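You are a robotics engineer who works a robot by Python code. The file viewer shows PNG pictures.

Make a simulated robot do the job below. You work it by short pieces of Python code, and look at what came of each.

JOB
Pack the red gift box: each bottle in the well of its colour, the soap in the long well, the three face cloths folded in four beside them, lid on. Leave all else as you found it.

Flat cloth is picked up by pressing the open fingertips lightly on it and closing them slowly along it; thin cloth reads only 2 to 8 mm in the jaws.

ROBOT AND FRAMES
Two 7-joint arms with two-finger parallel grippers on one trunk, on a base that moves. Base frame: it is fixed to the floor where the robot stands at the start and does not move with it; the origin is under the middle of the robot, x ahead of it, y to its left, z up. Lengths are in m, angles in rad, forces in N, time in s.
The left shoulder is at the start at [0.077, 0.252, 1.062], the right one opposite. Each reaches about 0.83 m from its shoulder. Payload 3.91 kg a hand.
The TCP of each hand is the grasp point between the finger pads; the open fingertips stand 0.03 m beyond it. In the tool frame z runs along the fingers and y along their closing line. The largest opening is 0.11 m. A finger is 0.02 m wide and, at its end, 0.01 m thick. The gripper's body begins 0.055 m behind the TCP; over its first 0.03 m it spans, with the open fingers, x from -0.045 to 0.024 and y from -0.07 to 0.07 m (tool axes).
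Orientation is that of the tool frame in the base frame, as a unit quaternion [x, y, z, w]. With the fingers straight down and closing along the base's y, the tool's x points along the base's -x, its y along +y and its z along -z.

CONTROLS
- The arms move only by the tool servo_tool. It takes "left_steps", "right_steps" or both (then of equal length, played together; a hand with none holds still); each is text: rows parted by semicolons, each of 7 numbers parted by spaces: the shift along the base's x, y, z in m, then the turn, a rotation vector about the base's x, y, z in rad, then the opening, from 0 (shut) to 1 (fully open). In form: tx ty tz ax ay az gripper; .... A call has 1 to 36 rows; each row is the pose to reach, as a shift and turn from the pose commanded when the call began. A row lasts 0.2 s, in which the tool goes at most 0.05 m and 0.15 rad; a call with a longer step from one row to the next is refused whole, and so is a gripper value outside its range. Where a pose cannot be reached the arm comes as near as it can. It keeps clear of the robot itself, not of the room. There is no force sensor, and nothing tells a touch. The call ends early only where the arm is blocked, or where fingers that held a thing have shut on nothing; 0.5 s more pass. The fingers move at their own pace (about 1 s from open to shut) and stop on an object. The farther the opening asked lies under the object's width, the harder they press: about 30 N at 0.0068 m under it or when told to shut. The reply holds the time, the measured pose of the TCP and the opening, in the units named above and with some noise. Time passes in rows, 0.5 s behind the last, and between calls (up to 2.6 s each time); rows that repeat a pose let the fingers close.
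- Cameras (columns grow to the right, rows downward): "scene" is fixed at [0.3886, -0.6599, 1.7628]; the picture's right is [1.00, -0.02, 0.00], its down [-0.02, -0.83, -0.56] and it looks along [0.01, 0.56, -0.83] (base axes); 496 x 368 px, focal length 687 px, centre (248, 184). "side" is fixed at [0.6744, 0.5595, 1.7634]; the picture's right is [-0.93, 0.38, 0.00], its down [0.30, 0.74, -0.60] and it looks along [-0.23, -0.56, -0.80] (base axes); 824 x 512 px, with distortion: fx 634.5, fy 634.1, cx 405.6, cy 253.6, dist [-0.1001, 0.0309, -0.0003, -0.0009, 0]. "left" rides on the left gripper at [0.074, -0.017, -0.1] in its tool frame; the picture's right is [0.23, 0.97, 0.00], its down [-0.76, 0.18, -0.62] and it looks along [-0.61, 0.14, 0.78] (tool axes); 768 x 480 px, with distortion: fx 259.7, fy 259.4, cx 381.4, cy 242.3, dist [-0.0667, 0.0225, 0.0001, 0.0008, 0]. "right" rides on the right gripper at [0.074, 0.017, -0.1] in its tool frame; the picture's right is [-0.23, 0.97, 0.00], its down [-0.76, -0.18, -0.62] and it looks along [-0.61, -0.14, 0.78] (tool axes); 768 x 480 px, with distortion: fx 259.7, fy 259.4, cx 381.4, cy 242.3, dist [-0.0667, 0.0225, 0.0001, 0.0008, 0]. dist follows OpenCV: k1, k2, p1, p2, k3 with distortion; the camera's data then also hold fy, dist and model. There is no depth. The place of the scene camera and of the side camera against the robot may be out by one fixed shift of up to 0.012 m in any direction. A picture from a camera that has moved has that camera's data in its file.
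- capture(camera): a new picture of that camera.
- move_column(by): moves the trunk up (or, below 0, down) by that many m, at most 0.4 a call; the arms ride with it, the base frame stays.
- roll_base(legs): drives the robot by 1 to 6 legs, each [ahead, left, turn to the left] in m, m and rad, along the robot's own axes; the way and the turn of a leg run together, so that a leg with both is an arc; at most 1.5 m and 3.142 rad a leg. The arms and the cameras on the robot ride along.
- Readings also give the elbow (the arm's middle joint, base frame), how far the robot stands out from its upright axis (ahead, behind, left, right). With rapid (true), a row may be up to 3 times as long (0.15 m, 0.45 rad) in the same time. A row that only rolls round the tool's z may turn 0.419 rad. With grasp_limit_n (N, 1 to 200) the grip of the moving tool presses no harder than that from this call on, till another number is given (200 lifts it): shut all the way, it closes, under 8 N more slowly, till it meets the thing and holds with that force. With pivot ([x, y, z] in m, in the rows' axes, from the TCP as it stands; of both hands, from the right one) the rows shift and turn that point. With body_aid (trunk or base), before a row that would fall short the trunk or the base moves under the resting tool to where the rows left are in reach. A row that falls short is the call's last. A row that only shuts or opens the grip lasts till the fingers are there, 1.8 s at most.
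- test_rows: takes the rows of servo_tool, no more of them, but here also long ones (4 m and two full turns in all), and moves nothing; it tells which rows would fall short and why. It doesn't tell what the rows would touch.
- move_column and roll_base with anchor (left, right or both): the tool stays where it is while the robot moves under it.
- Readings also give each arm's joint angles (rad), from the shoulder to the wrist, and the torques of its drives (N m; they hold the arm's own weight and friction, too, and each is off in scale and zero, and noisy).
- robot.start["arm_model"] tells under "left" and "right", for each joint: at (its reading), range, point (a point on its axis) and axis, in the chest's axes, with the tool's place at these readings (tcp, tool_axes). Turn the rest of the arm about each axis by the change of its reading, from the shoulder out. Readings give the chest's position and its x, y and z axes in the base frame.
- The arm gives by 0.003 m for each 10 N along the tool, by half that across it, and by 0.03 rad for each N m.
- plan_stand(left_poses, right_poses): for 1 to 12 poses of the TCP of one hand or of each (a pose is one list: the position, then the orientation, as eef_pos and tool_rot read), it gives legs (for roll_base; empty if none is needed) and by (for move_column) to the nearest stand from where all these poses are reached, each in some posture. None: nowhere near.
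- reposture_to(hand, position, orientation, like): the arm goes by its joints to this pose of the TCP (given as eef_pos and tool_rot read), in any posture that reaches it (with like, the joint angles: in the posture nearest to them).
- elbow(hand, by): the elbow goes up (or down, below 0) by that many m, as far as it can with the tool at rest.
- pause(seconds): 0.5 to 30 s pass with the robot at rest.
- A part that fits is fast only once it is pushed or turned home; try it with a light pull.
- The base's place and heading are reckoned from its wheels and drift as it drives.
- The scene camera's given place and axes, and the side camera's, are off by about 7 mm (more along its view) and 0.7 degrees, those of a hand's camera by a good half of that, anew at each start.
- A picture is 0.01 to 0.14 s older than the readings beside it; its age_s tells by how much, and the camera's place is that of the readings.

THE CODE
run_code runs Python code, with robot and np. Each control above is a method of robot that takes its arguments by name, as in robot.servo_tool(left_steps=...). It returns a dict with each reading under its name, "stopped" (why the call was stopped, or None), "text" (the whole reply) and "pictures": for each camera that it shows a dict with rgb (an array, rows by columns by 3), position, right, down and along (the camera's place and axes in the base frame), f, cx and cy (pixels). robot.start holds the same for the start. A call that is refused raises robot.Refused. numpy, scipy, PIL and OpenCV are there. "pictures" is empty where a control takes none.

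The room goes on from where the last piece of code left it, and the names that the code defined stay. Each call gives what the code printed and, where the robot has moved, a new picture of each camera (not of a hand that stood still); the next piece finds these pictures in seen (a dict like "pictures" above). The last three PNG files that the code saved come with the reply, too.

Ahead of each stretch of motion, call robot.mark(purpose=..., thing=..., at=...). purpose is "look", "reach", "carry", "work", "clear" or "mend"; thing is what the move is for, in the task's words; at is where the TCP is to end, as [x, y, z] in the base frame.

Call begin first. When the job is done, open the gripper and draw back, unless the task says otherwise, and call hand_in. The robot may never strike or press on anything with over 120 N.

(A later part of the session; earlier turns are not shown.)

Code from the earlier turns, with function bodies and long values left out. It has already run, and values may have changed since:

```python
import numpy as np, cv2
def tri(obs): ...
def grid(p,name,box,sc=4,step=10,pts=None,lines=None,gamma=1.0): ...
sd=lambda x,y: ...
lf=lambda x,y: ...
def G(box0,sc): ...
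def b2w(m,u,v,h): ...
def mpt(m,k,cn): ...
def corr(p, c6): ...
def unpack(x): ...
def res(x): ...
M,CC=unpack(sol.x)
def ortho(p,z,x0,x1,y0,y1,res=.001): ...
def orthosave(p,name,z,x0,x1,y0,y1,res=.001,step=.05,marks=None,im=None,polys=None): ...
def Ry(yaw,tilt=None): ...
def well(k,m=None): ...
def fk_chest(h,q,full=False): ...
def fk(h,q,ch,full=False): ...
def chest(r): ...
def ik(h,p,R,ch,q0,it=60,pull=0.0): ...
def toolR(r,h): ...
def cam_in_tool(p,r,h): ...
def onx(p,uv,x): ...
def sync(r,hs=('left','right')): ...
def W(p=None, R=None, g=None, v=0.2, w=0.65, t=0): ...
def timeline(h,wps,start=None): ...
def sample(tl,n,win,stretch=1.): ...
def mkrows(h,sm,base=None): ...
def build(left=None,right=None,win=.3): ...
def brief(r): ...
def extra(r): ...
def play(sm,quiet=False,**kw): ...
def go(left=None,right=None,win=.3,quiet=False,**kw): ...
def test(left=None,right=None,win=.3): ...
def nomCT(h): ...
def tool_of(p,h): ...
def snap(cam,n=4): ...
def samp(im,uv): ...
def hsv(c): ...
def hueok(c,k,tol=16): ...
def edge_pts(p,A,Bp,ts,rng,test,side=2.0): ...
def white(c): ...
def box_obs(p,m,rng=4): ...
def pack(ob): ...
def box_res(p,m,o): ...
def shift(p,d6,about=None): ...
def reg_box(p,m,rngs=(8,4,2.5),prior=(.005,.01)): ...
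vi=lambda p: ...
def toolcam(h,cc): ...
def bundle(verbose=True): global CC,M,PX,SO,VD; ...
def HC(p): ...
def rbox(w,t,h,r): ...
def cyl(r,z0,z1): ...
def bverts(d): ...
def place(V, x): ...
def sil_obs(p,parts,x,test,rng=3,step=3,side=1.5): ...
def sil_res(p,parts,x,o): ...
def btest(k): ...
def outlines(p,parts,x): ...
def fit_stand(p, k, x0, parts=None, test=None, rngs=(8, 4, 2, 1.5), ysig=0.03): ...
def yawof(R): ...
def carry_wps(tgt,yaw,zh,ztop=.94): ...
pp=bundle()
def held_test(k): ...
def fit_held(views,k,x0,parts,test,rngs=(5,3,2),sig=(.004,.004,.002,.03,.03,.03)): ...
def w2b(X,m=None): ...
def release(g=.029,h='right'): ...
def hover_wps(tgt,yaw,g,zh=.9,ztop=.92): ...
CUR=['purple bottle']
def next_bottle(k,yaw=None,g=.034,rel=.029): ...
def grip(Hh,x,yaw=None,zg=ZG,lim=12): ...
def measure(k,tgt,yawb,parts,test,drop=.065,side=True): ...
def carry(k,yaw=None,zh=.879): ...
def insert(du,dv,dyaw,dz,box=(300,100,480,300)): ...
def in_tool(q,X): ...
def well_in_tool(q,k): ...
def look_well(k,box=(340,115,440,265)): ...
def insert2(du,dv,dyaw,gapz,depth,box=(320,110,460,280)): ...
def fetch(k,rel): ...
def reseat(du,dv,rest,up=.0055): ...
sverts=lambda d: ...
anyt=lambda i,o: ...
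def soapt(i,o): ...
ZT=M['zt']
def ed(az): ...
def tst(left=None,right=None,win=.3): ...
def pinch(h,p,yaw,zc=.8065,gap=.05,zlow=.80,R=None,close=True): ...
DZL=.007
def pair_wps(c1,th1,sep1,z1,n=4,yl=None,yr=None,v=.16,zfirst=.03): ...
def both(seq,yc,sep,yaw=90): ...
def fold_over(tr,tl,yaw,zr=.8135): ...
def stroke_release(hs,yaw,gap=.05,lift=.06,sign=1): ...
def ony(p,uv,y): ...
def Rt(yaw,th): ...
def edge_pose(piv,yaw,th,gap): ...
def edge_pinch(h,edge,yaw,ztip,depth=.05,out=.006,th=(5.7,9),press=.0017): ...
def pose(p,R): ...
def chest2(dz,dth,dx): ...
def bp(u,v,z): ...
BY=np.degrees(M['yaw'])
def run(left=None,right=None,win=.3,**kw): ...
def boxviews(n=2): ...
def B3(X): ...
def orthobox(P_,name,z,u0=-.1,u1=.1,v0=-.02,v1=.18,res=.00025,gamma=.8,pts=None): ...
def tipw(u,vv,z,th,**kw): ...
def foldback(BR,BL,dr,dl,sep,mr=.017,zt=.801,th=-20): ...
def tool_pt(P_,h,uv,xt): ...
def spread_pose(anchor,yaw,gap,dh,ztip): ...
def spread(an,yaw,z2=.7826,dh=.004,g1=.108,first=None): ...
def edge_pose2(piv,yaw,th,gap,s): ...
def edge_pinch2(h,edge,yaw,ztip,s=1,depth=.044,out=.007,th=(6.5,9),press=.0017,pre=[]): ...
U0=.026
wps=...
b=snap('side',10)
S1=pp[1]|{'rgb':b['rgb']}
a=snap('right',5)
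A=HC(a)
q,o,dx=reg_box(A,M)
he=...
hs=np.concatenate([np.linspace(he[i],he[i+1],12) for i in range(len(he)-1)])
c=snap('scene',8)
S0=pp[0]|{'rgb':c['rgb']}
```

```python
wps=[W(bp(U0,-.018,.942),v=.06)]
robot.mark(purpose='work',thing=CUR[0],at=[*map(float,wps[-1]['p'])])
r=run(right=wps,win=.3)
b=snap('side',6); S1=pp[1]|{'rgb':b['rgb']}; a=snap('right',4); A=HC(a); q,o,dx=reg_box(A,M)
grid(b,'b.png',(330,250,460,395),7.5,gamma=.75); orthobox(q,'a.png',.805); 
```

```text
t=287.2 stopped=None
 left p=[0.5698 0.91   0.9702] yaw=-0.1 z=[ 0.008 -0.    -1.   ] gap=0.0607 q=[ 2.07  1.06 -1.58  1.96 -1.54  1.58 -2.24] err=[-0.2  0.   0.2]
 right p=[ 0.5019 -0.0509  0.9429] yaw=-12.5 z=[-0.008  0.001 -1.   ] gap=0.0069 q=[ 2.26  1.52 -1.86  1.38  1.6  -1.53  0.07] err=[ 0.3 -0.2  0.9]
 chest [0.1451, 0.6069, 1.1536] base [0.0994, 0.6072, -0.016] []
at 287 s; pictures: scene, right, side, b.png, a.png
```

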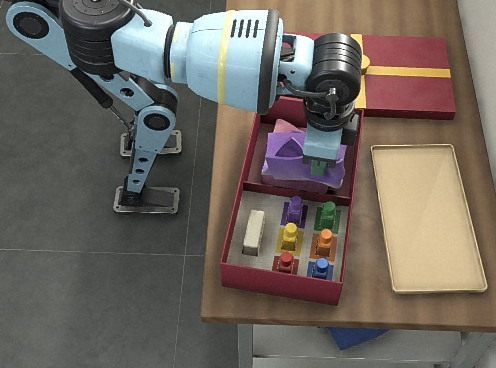

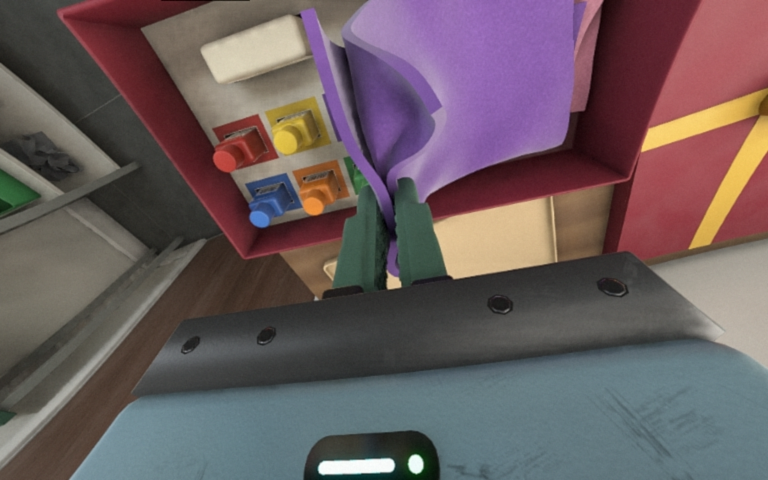

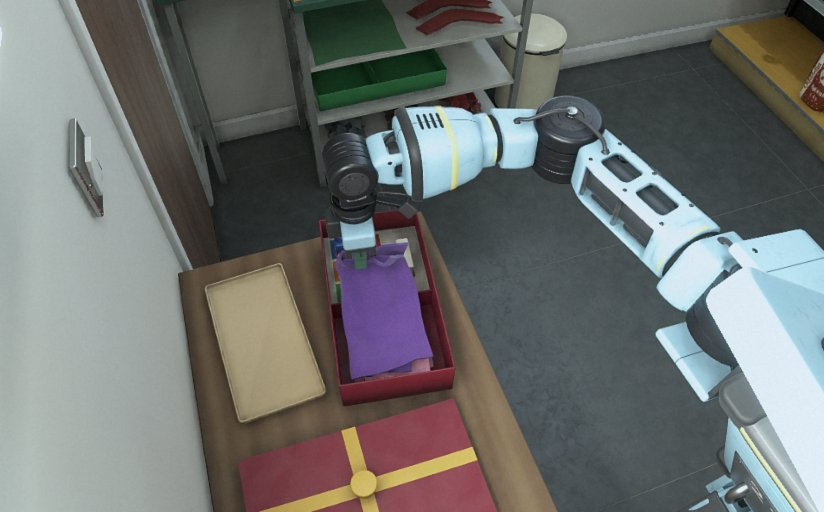

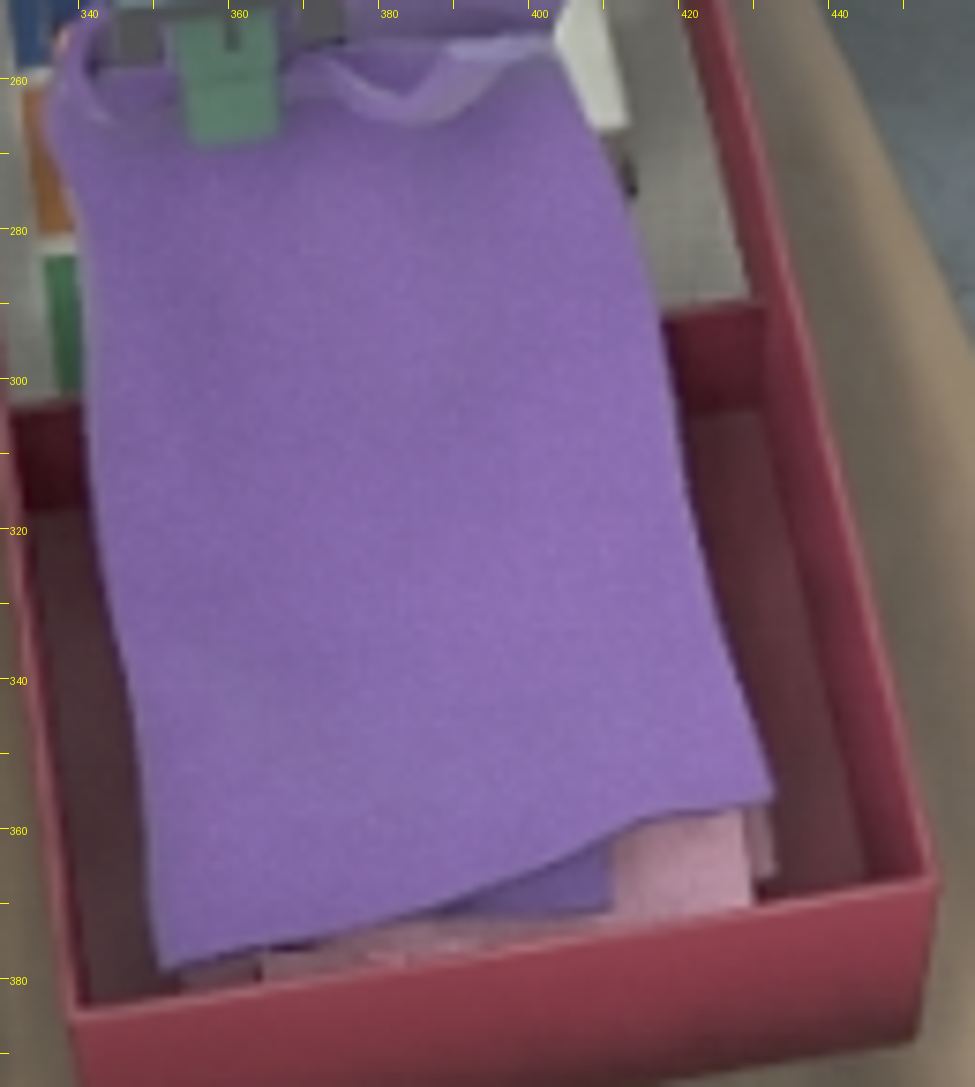

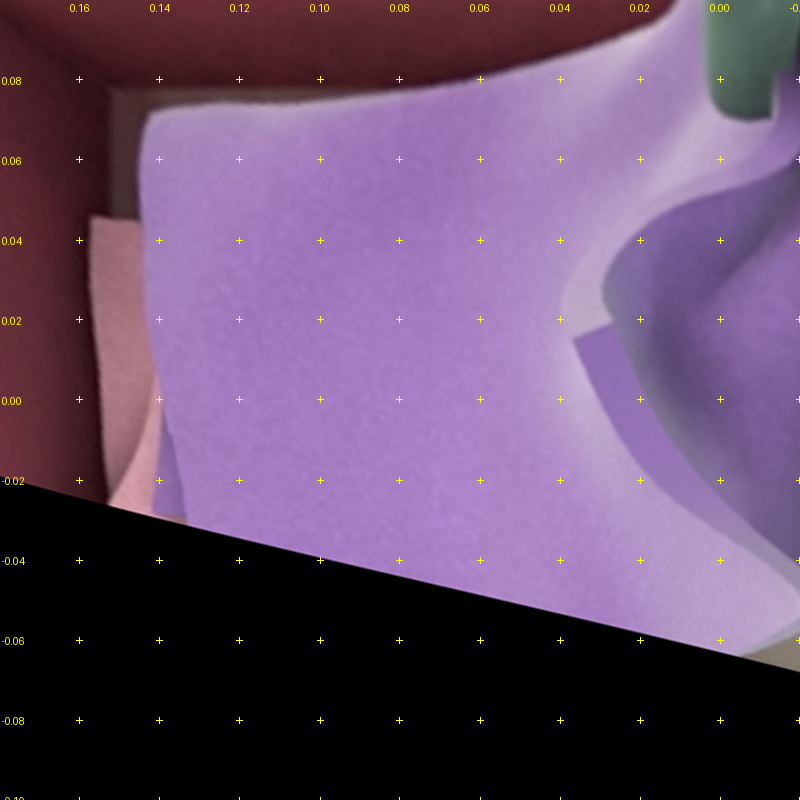

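```python
wps=[W(bp(U0,.018,.926),v=.08),W(bp(U0,.045,.906),Rt(BY,-5),v=.07),W(bp(U0,.078,.883),Rt(BY,-12),v=.07),W(bp(U0,.108,.862),Rt(BY,-20),v=.06)]
robot.mark(purpose='work',thing=CUR[0],at=[*map(float,wps[-1]['p'])])
r=run(right=wps,win=.3)
A,S1,S0=boxviews(3); q,o,dx=reg_box(A,M); orthobox(q,'b.png',.812); grid(S0,'c.png',(240,90,370,210),8.5,gamma=.75)
```

```text
t=290.3 stopped=None
 left p=[0.5698 0.91   0.9702] yaw=-0.1 z=[ 0.008 -0.    -1.   ] gap=0.0607 q=[ 2.07  1.06 -1.58  1.96 -1.54  1.58 -2.24] err=[-0.2  0.   0.2]
 right p=[0.5288 0.0726 0.8619] yaw=-12.5 z=[-0.07  -0.335 -0.94 ] gap=0.0069 q=[ 2.19  1.31 -2.08  1.77  1.26 -1.44  0.73] err=[ 0.3  0.2 -0.1]
 chest [0.145, 0.607, 1.154] base [0.0994, 0.6072, -0.016] []
at 291 s; pictures: scene, right, side, a.png, b.png, c.png
```

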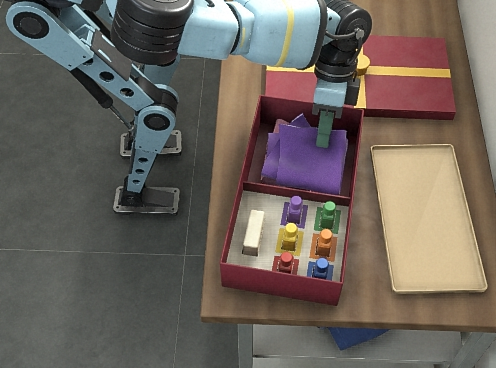

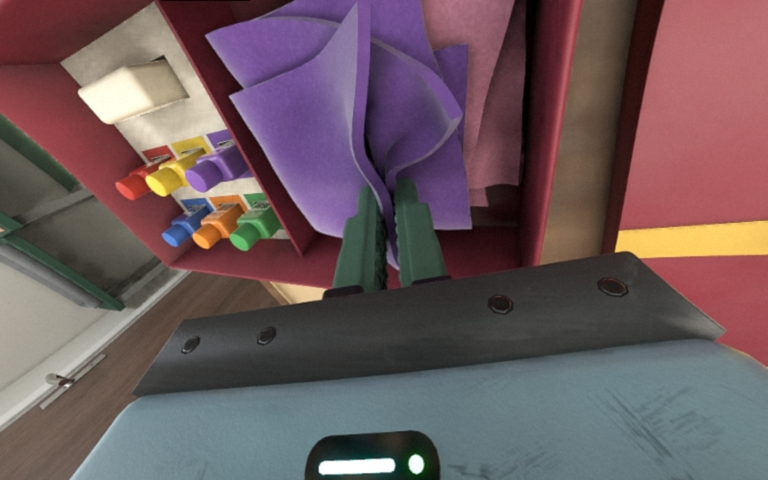

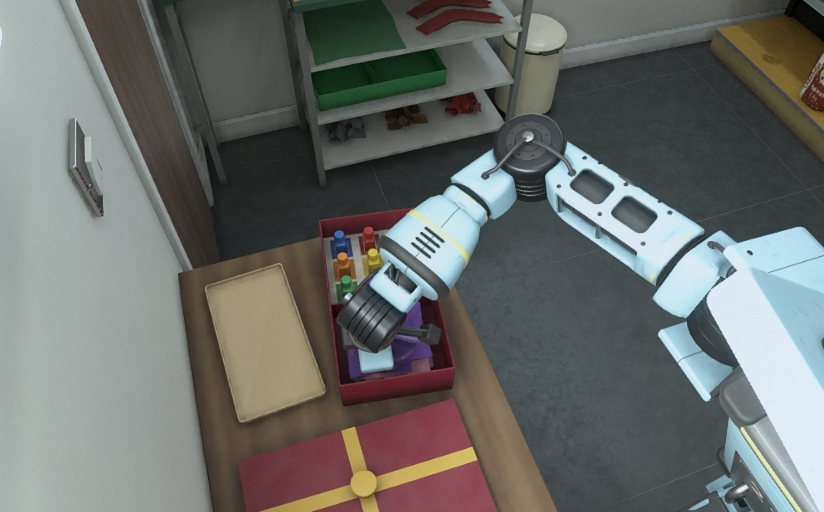

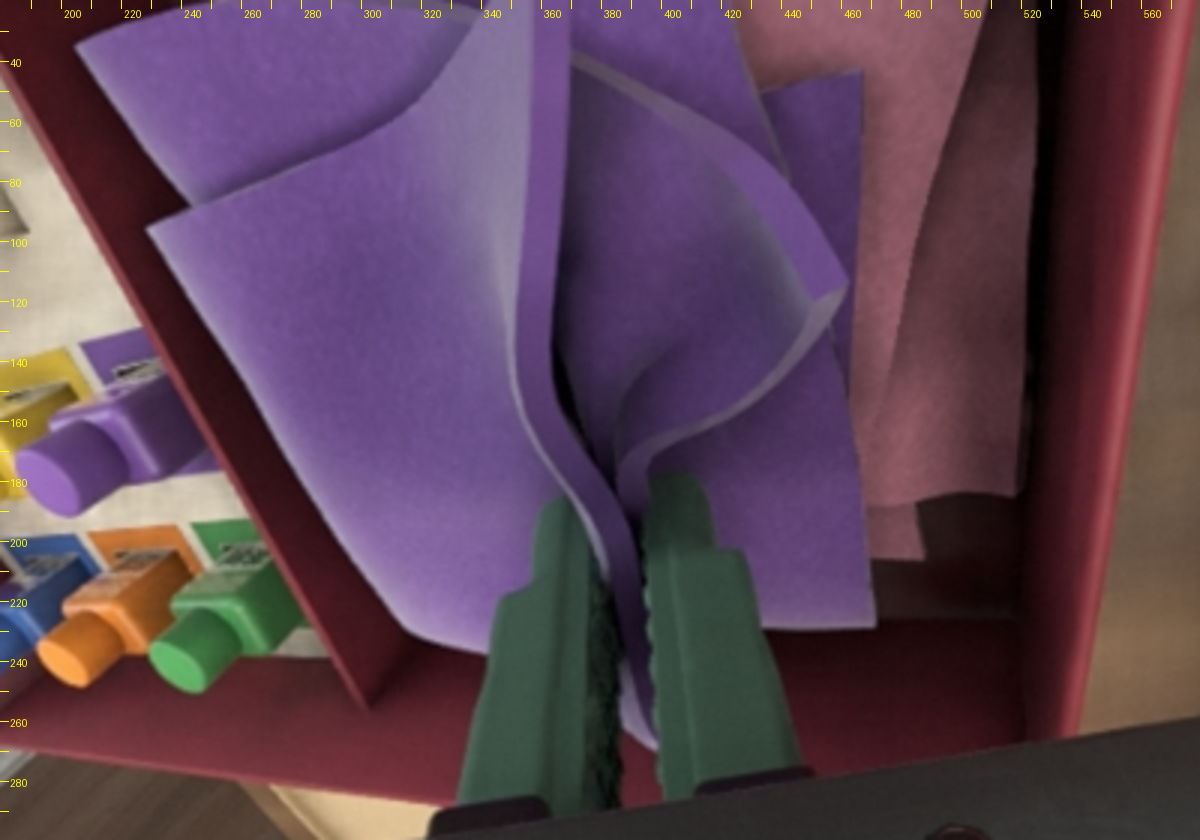

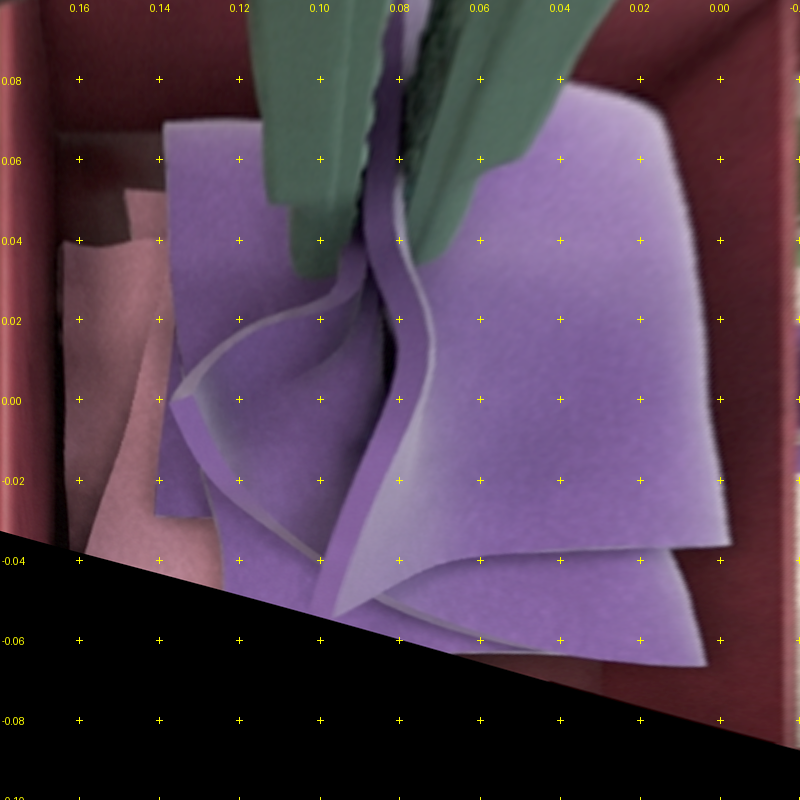

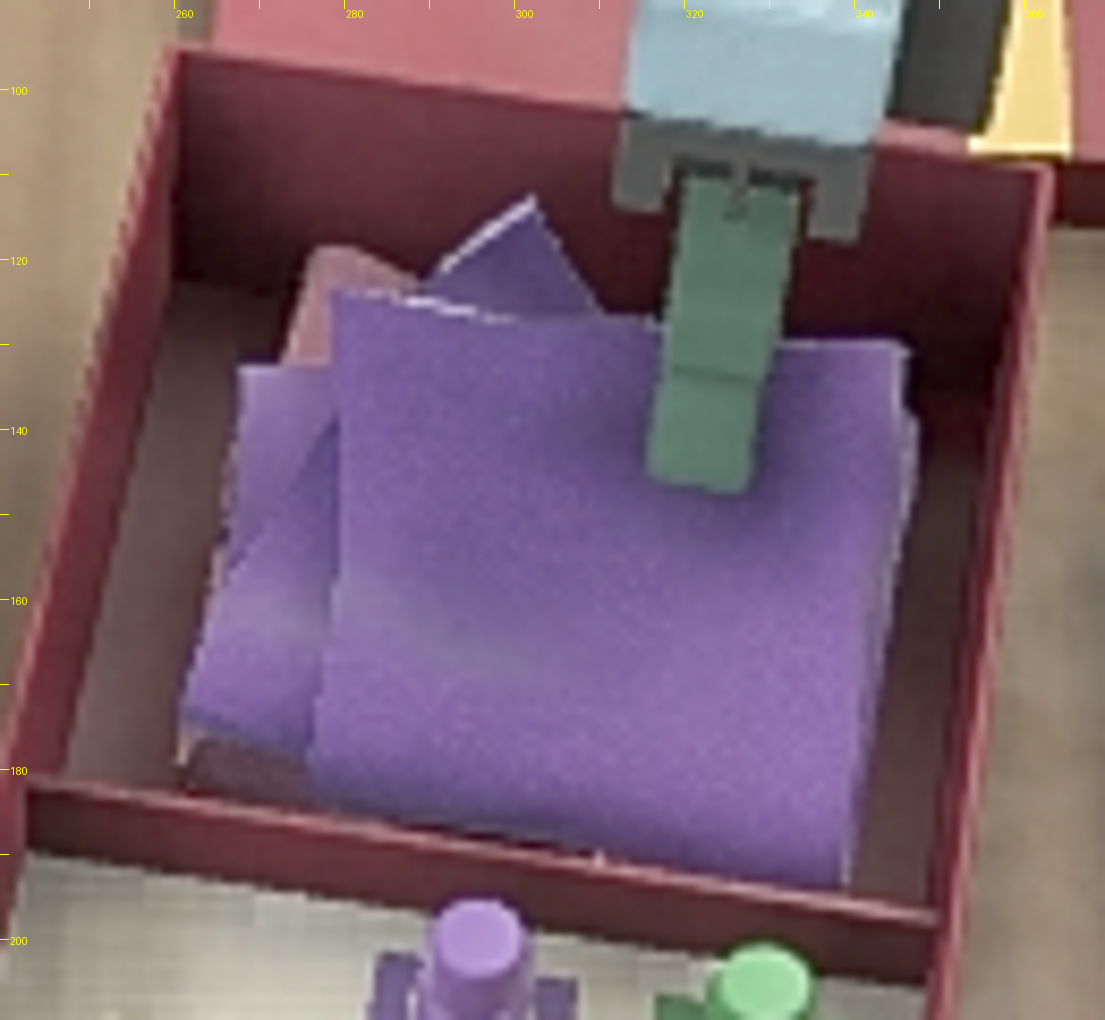

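```python
robot.mark(purpose='clear',thing=CUR[0],at=[*map(float,bp(.01,.13,.945))])
r=run(right=[W(bp(U0,.111,.864),g=.04,t=.5),W(bp(U0,.12,.895),Rt(BY,-15),v=.06),W(bp(.005,.13,.95),Rt(BY,-3),v=.11)],win=.2)
A,S1,S0=boxviews(3); q,o,dx=reg_box(A,M); orthobox(q,'b.png',.818); grid(S0,'c.png',(240,90,370,210),8.5,gamma=.75)
```

```text
t=292.9 stopped=None
 left p=[0.5698 0.91   0.9701] yaw=-0.1 z=[ 0.008 -0.    -1.   ] gap=0.0607 q=[ 2.07  1.06 -1.58  1.96 -1.54  1.58 -2.24] err=[-0.2  0.   0.1]
 right p=[0.5127 0.0977 0.9505] yaw=-12.6 z=[-0.009 -0.047 -0.999] gap=0.0403 q=[ 2.31  1.48 -1.9   1.86  1.54 -1.55  0.58] err=[ 0.  -0.7  0.5]
 chest [0.1449, 0.6069, 1.154] base [0.0994, 0.6072, -0.016] []
at 293 s; pictures: scene, right, side, a.png, b.png, c.png
```

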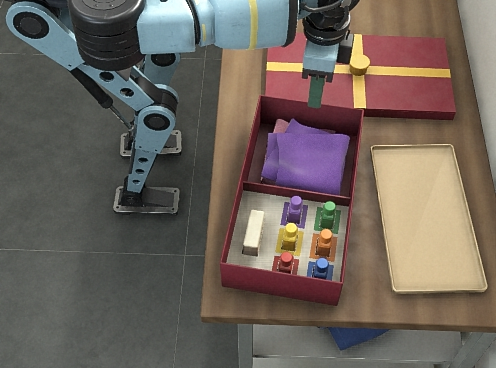

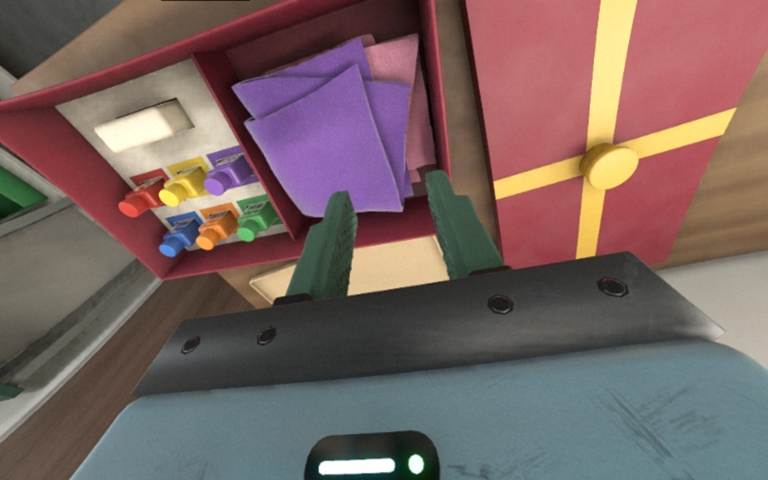

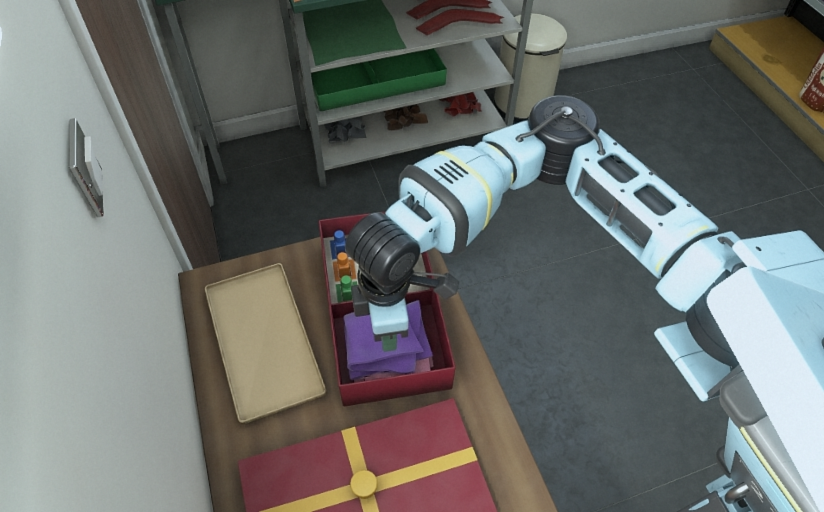

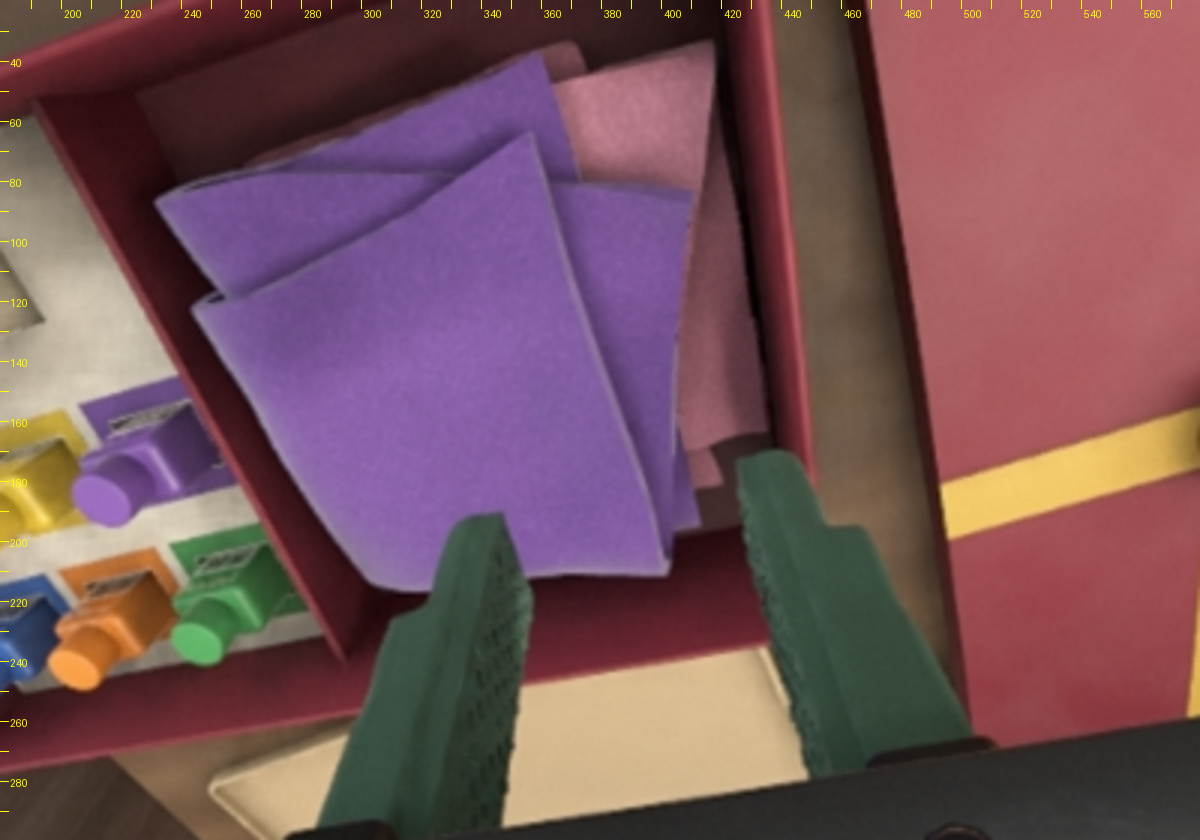

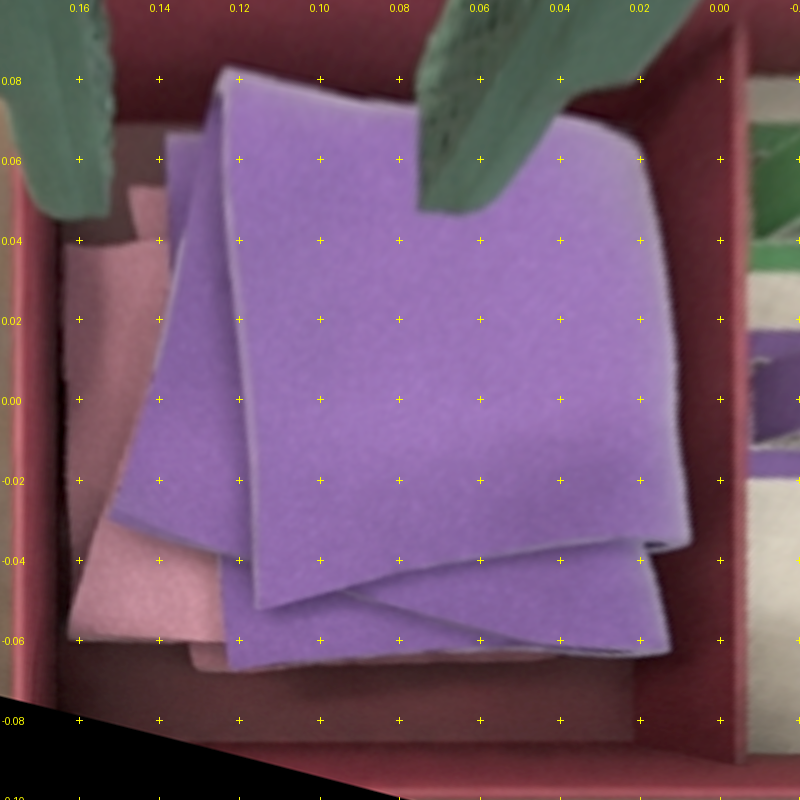

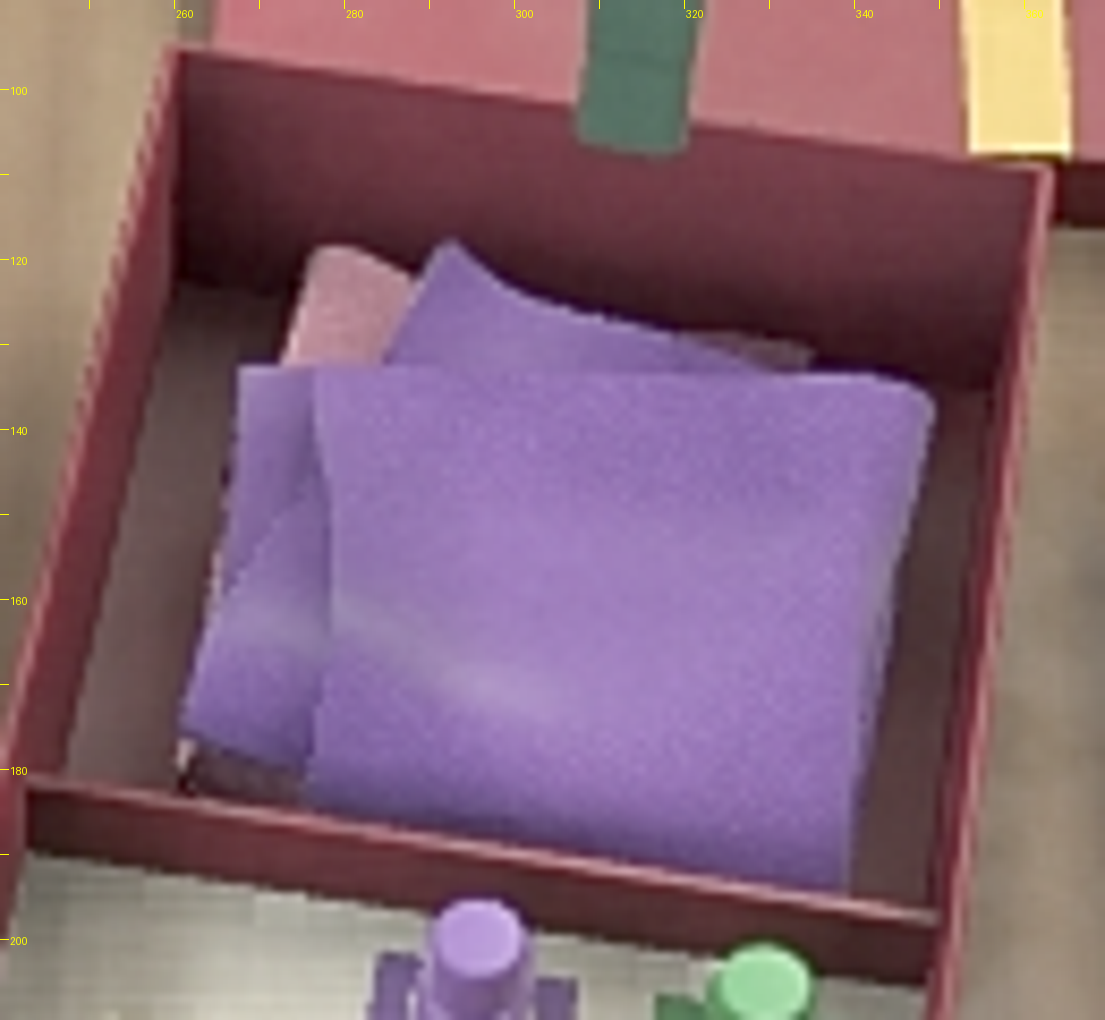

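```python
CUR[0]='cream face cloth'
wr=[W([.56,.30,.96],Ry(25),.048,v=.24),W([.685,.595,.895],Ry(80),.046,v=.22)]
wl=[W(t=.8),W([.60,.865,.94],Ry(10),.07,v=.08)]
robot.mark(purpose='reach',thing=CUR[0],at=[.70,.615,.809])
r=run(wl,wr,win=.4)
a=snap('right',4); b=snap('left',4); A=HC(a); B=HC(b)
orthosave(A,'a.png',ZT+.005,.60,.90,.55,.87,res=.0003,step=.025); orthosave(B,'b.png',ZT+DZL+.005,.60,.90,.55,.87,res=.0003,step=.025); grid(b,'c.png',(60,110,400,290),3.6)
```

```text
t=296.4 stopped=None
 left p=[0.6    0.8648 0.9404] yaw=10.0 z=[ 0.002  0.002 -1.   ] gap=0.0687 q=[ 2.01  0.9  -1.6   1.84 -1.59  1.53 -2.01] err=[ 0.  -0.2  0.4]
 right p=[0.6847 0.5945 0.8957] yaw=79.9 z=[-0.002 -0.007 -1.   ] gap=0.0463 q=[ 2.04  0.06 -1.81  1.08  1.7  -1.38 -0.4 ] err=[-0.3 -0.5  0.7]
 chest [0.1448, 0.6069, 1.1546] base [0.0994, 0.6072, -0.016] []
at 296 s; pictures: scene, right, left, side, a.png, b.png, c.png
```

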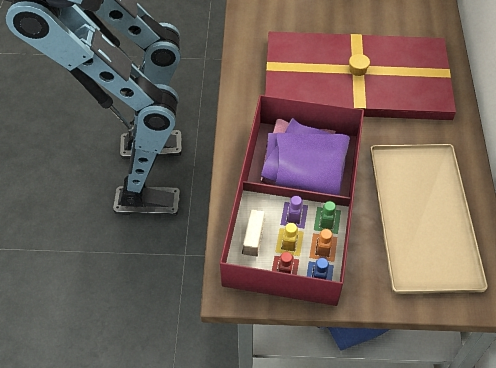

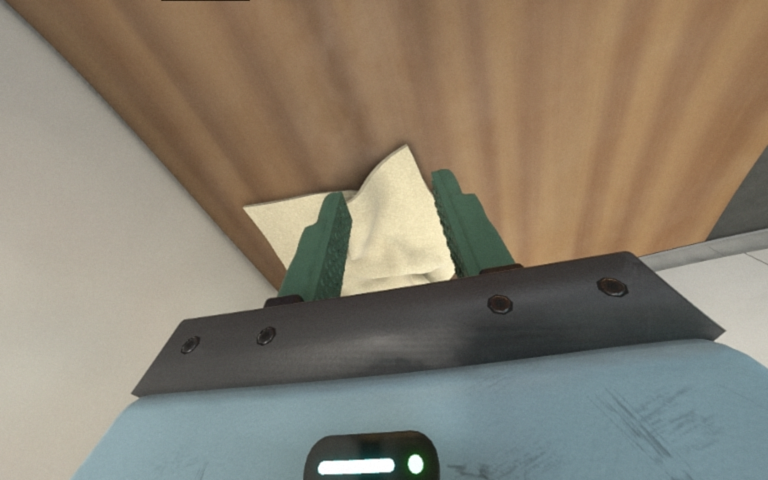

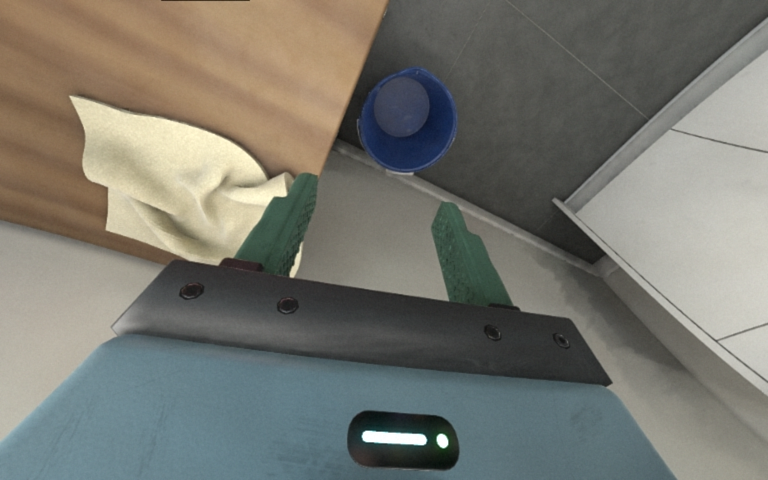

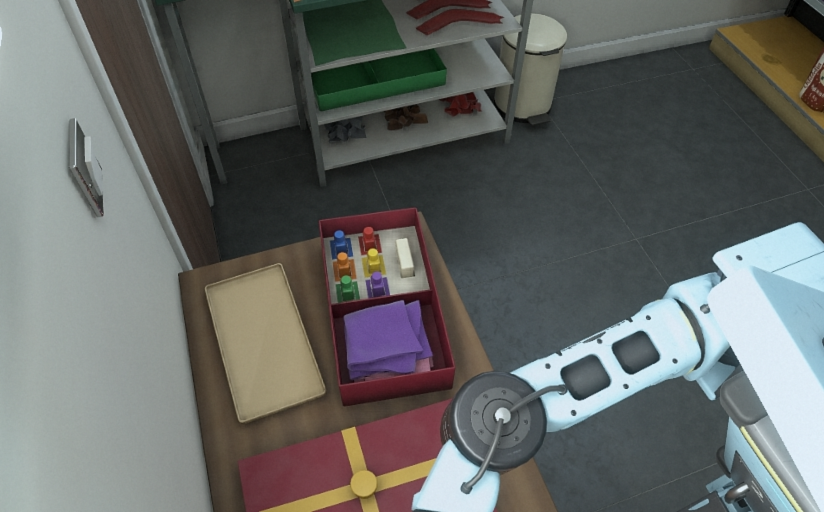

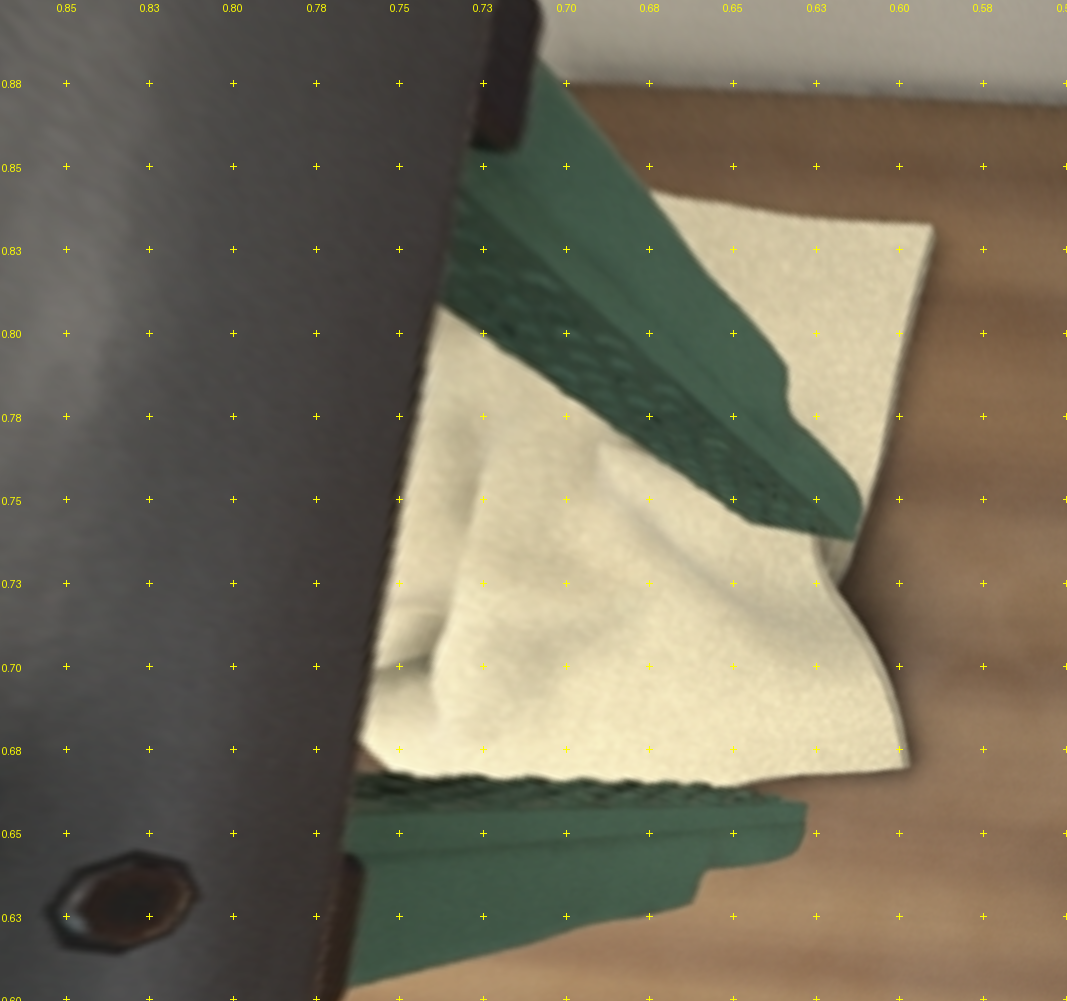

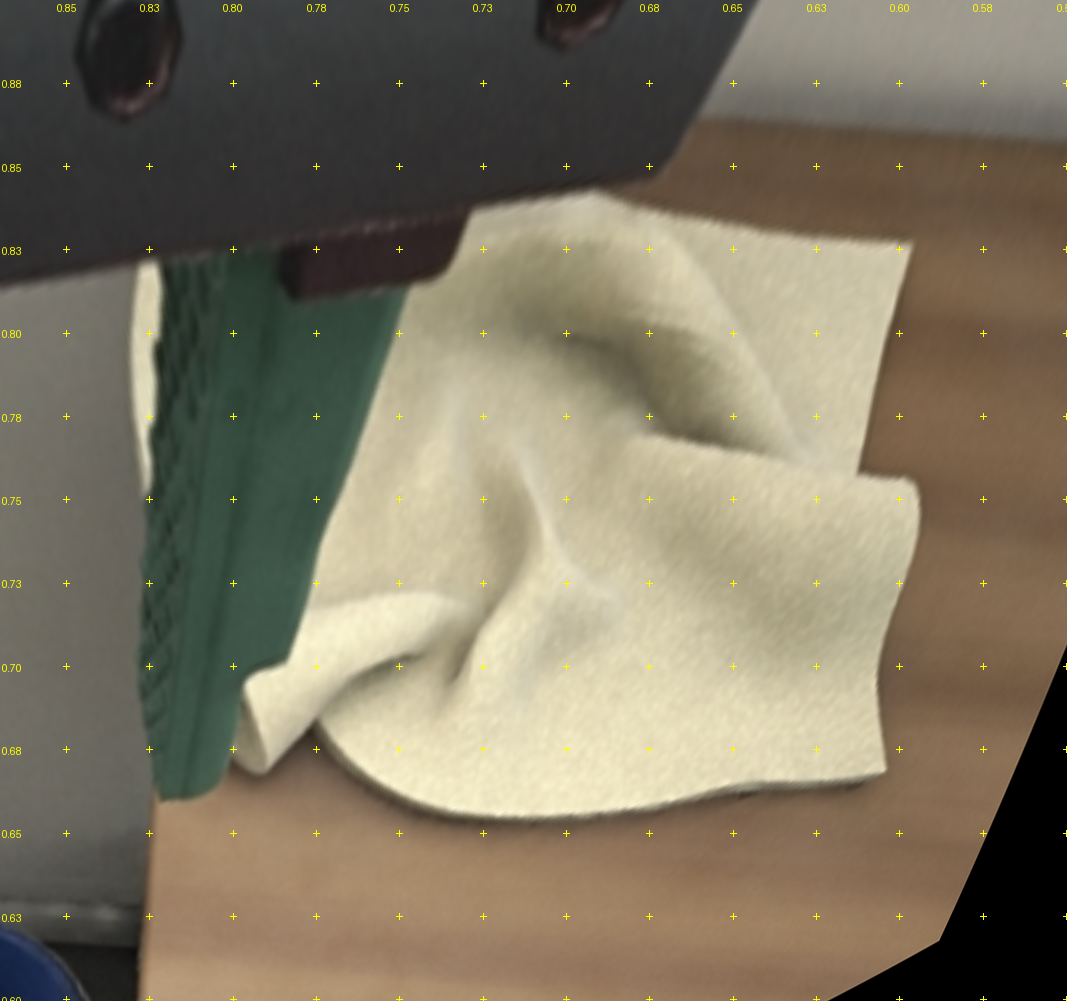

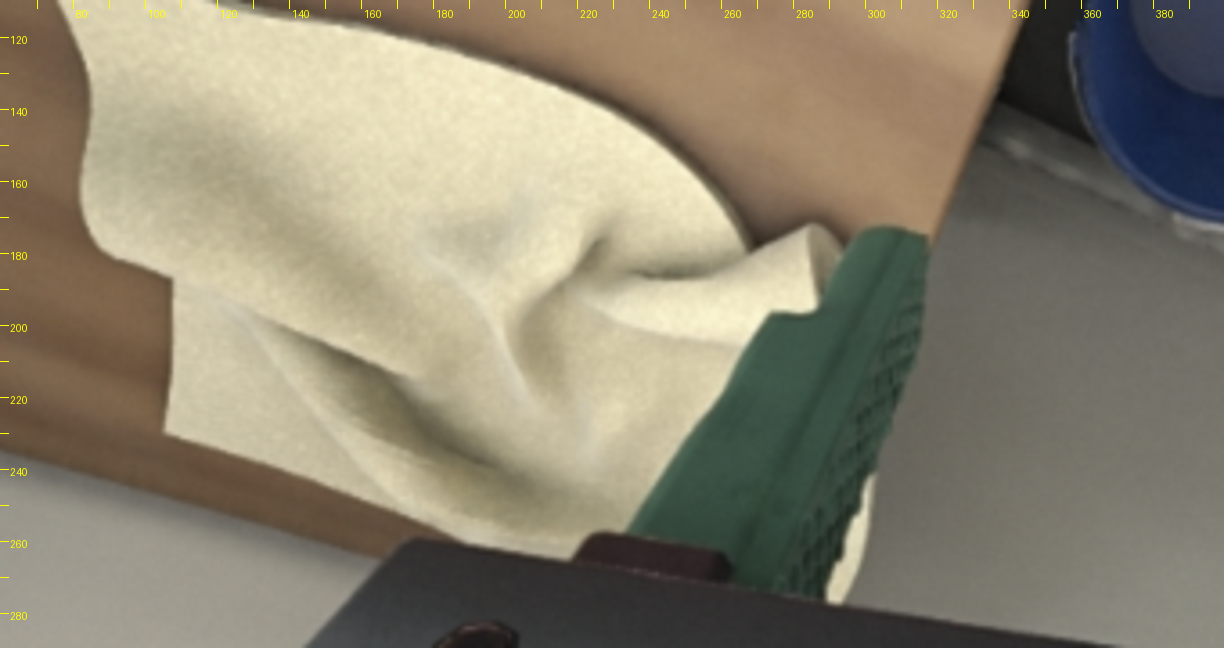

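```python
def tip_pose(xy,z,yaw,th,gap,s):
    R=Rt(yaw,th); return np.r_[xy,z]-R.apply([0,s*(gap/2+.005),.03]),R
C1=np.array([.669,.598]); YW=101; G=.039
o0=C1+.016*ed(YW)+.007*ed(YW-90)
robot.mark(purpose='reach',thing=CUR[0],at=[*map(float,o0),.81])
zt=.7798-.0018
p,R=tip_pose(o0,zt,YW,-7,G,1)
r=run(right=[W(p+[0,0,.03],R,G,v=.12),W(p+[0,0,.009],v=.07),W(p,v=.035)],win=.2,quiet=True)
e=r['right_eef_pos'][2]-p[2]; print('press',e)
grid(snap('right',2),'a.png',(280,120,500,300),4)
```

```text
press 0.0022378165373341252
at 298 s; pictures: scene, right, side, a.png
```

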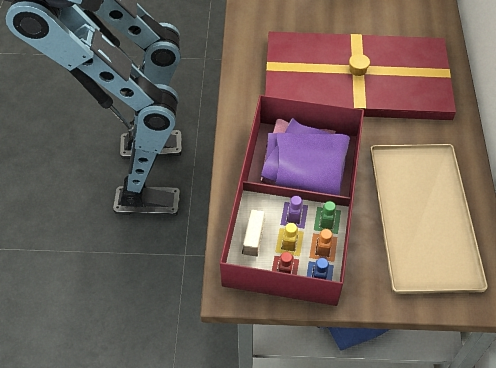

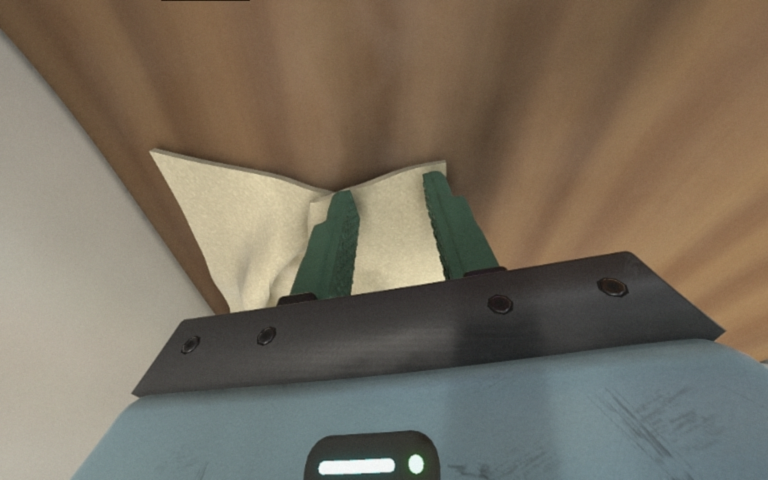

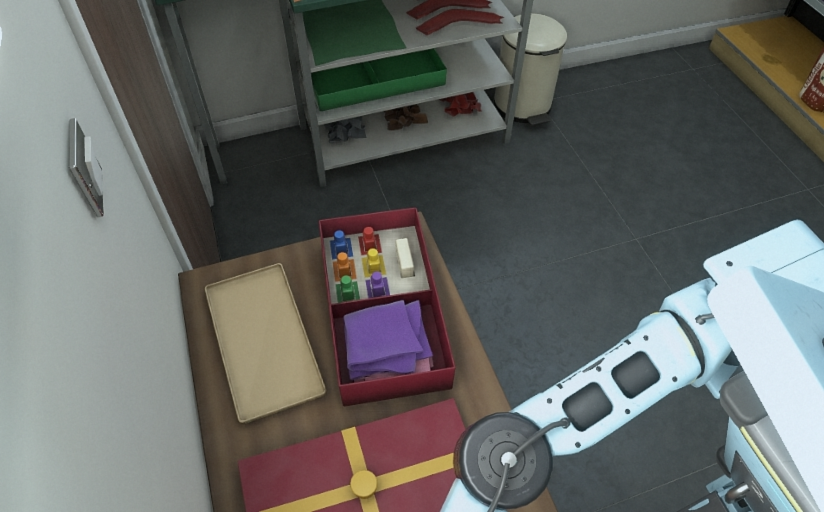

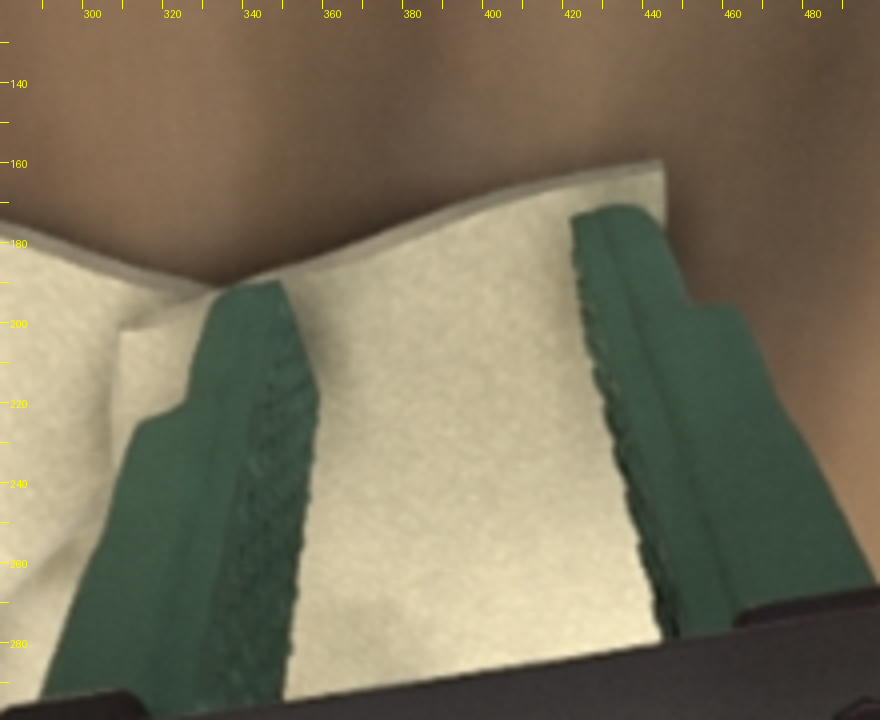

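```python
o1=o0+.065*ed(200)
pa,Ra=tip_pose(o0,.7792,YW,-17,G,1); pb,Rb=tip_pose(o1,.7792,YW-3,-17,G,1); pc,Rc=tip_pose(o1+.008*ed(200),.7782,YW-3,-4,G,1)
robot.mark(purpose='work',thing=CUR[0],at=[*map(float,pc)])
r=run(right=[W(pa,Ra,t=.35),W(pb,Rb,v=.08),W(pc,Rc,t=.45)],win=.15)
a=snap('right',2); b=snap('left',2); grid(a,'a.png',(180,100,520,300),3.4); orthosave(HC(b),'b.png',ZT+DZL+.005,.55,.88,.53,.87,res=.0003,step=.025)
```

```text
t=300.6 stopped=None
 left p=[0.5999 0.8649 0.9405] yaw=10.0 z=[ 0.002  0.002 -1.   ] gap=0.0687 q=[ 2.01  0.9  -1.6   1.84 -1.59  1.53 -2.01] err=[-0.1 -0.1  0.5]
 right p=[0.6263 0.5928 0.8107] yaw=97.8 z=[ 0.062  0.007 -0.998] gap=0.0368 q=[ 1.95  0.15 -1.92  1.38  1.51 -1.18 -0.45] err=[-0.1 -0.4  0.9]
 chest [0.1447, 0.607, 1.1544] base [0.0994, 0.6072, -0.016] []
at 301 s; pictures: scene, right, side, a.png, b.png
```

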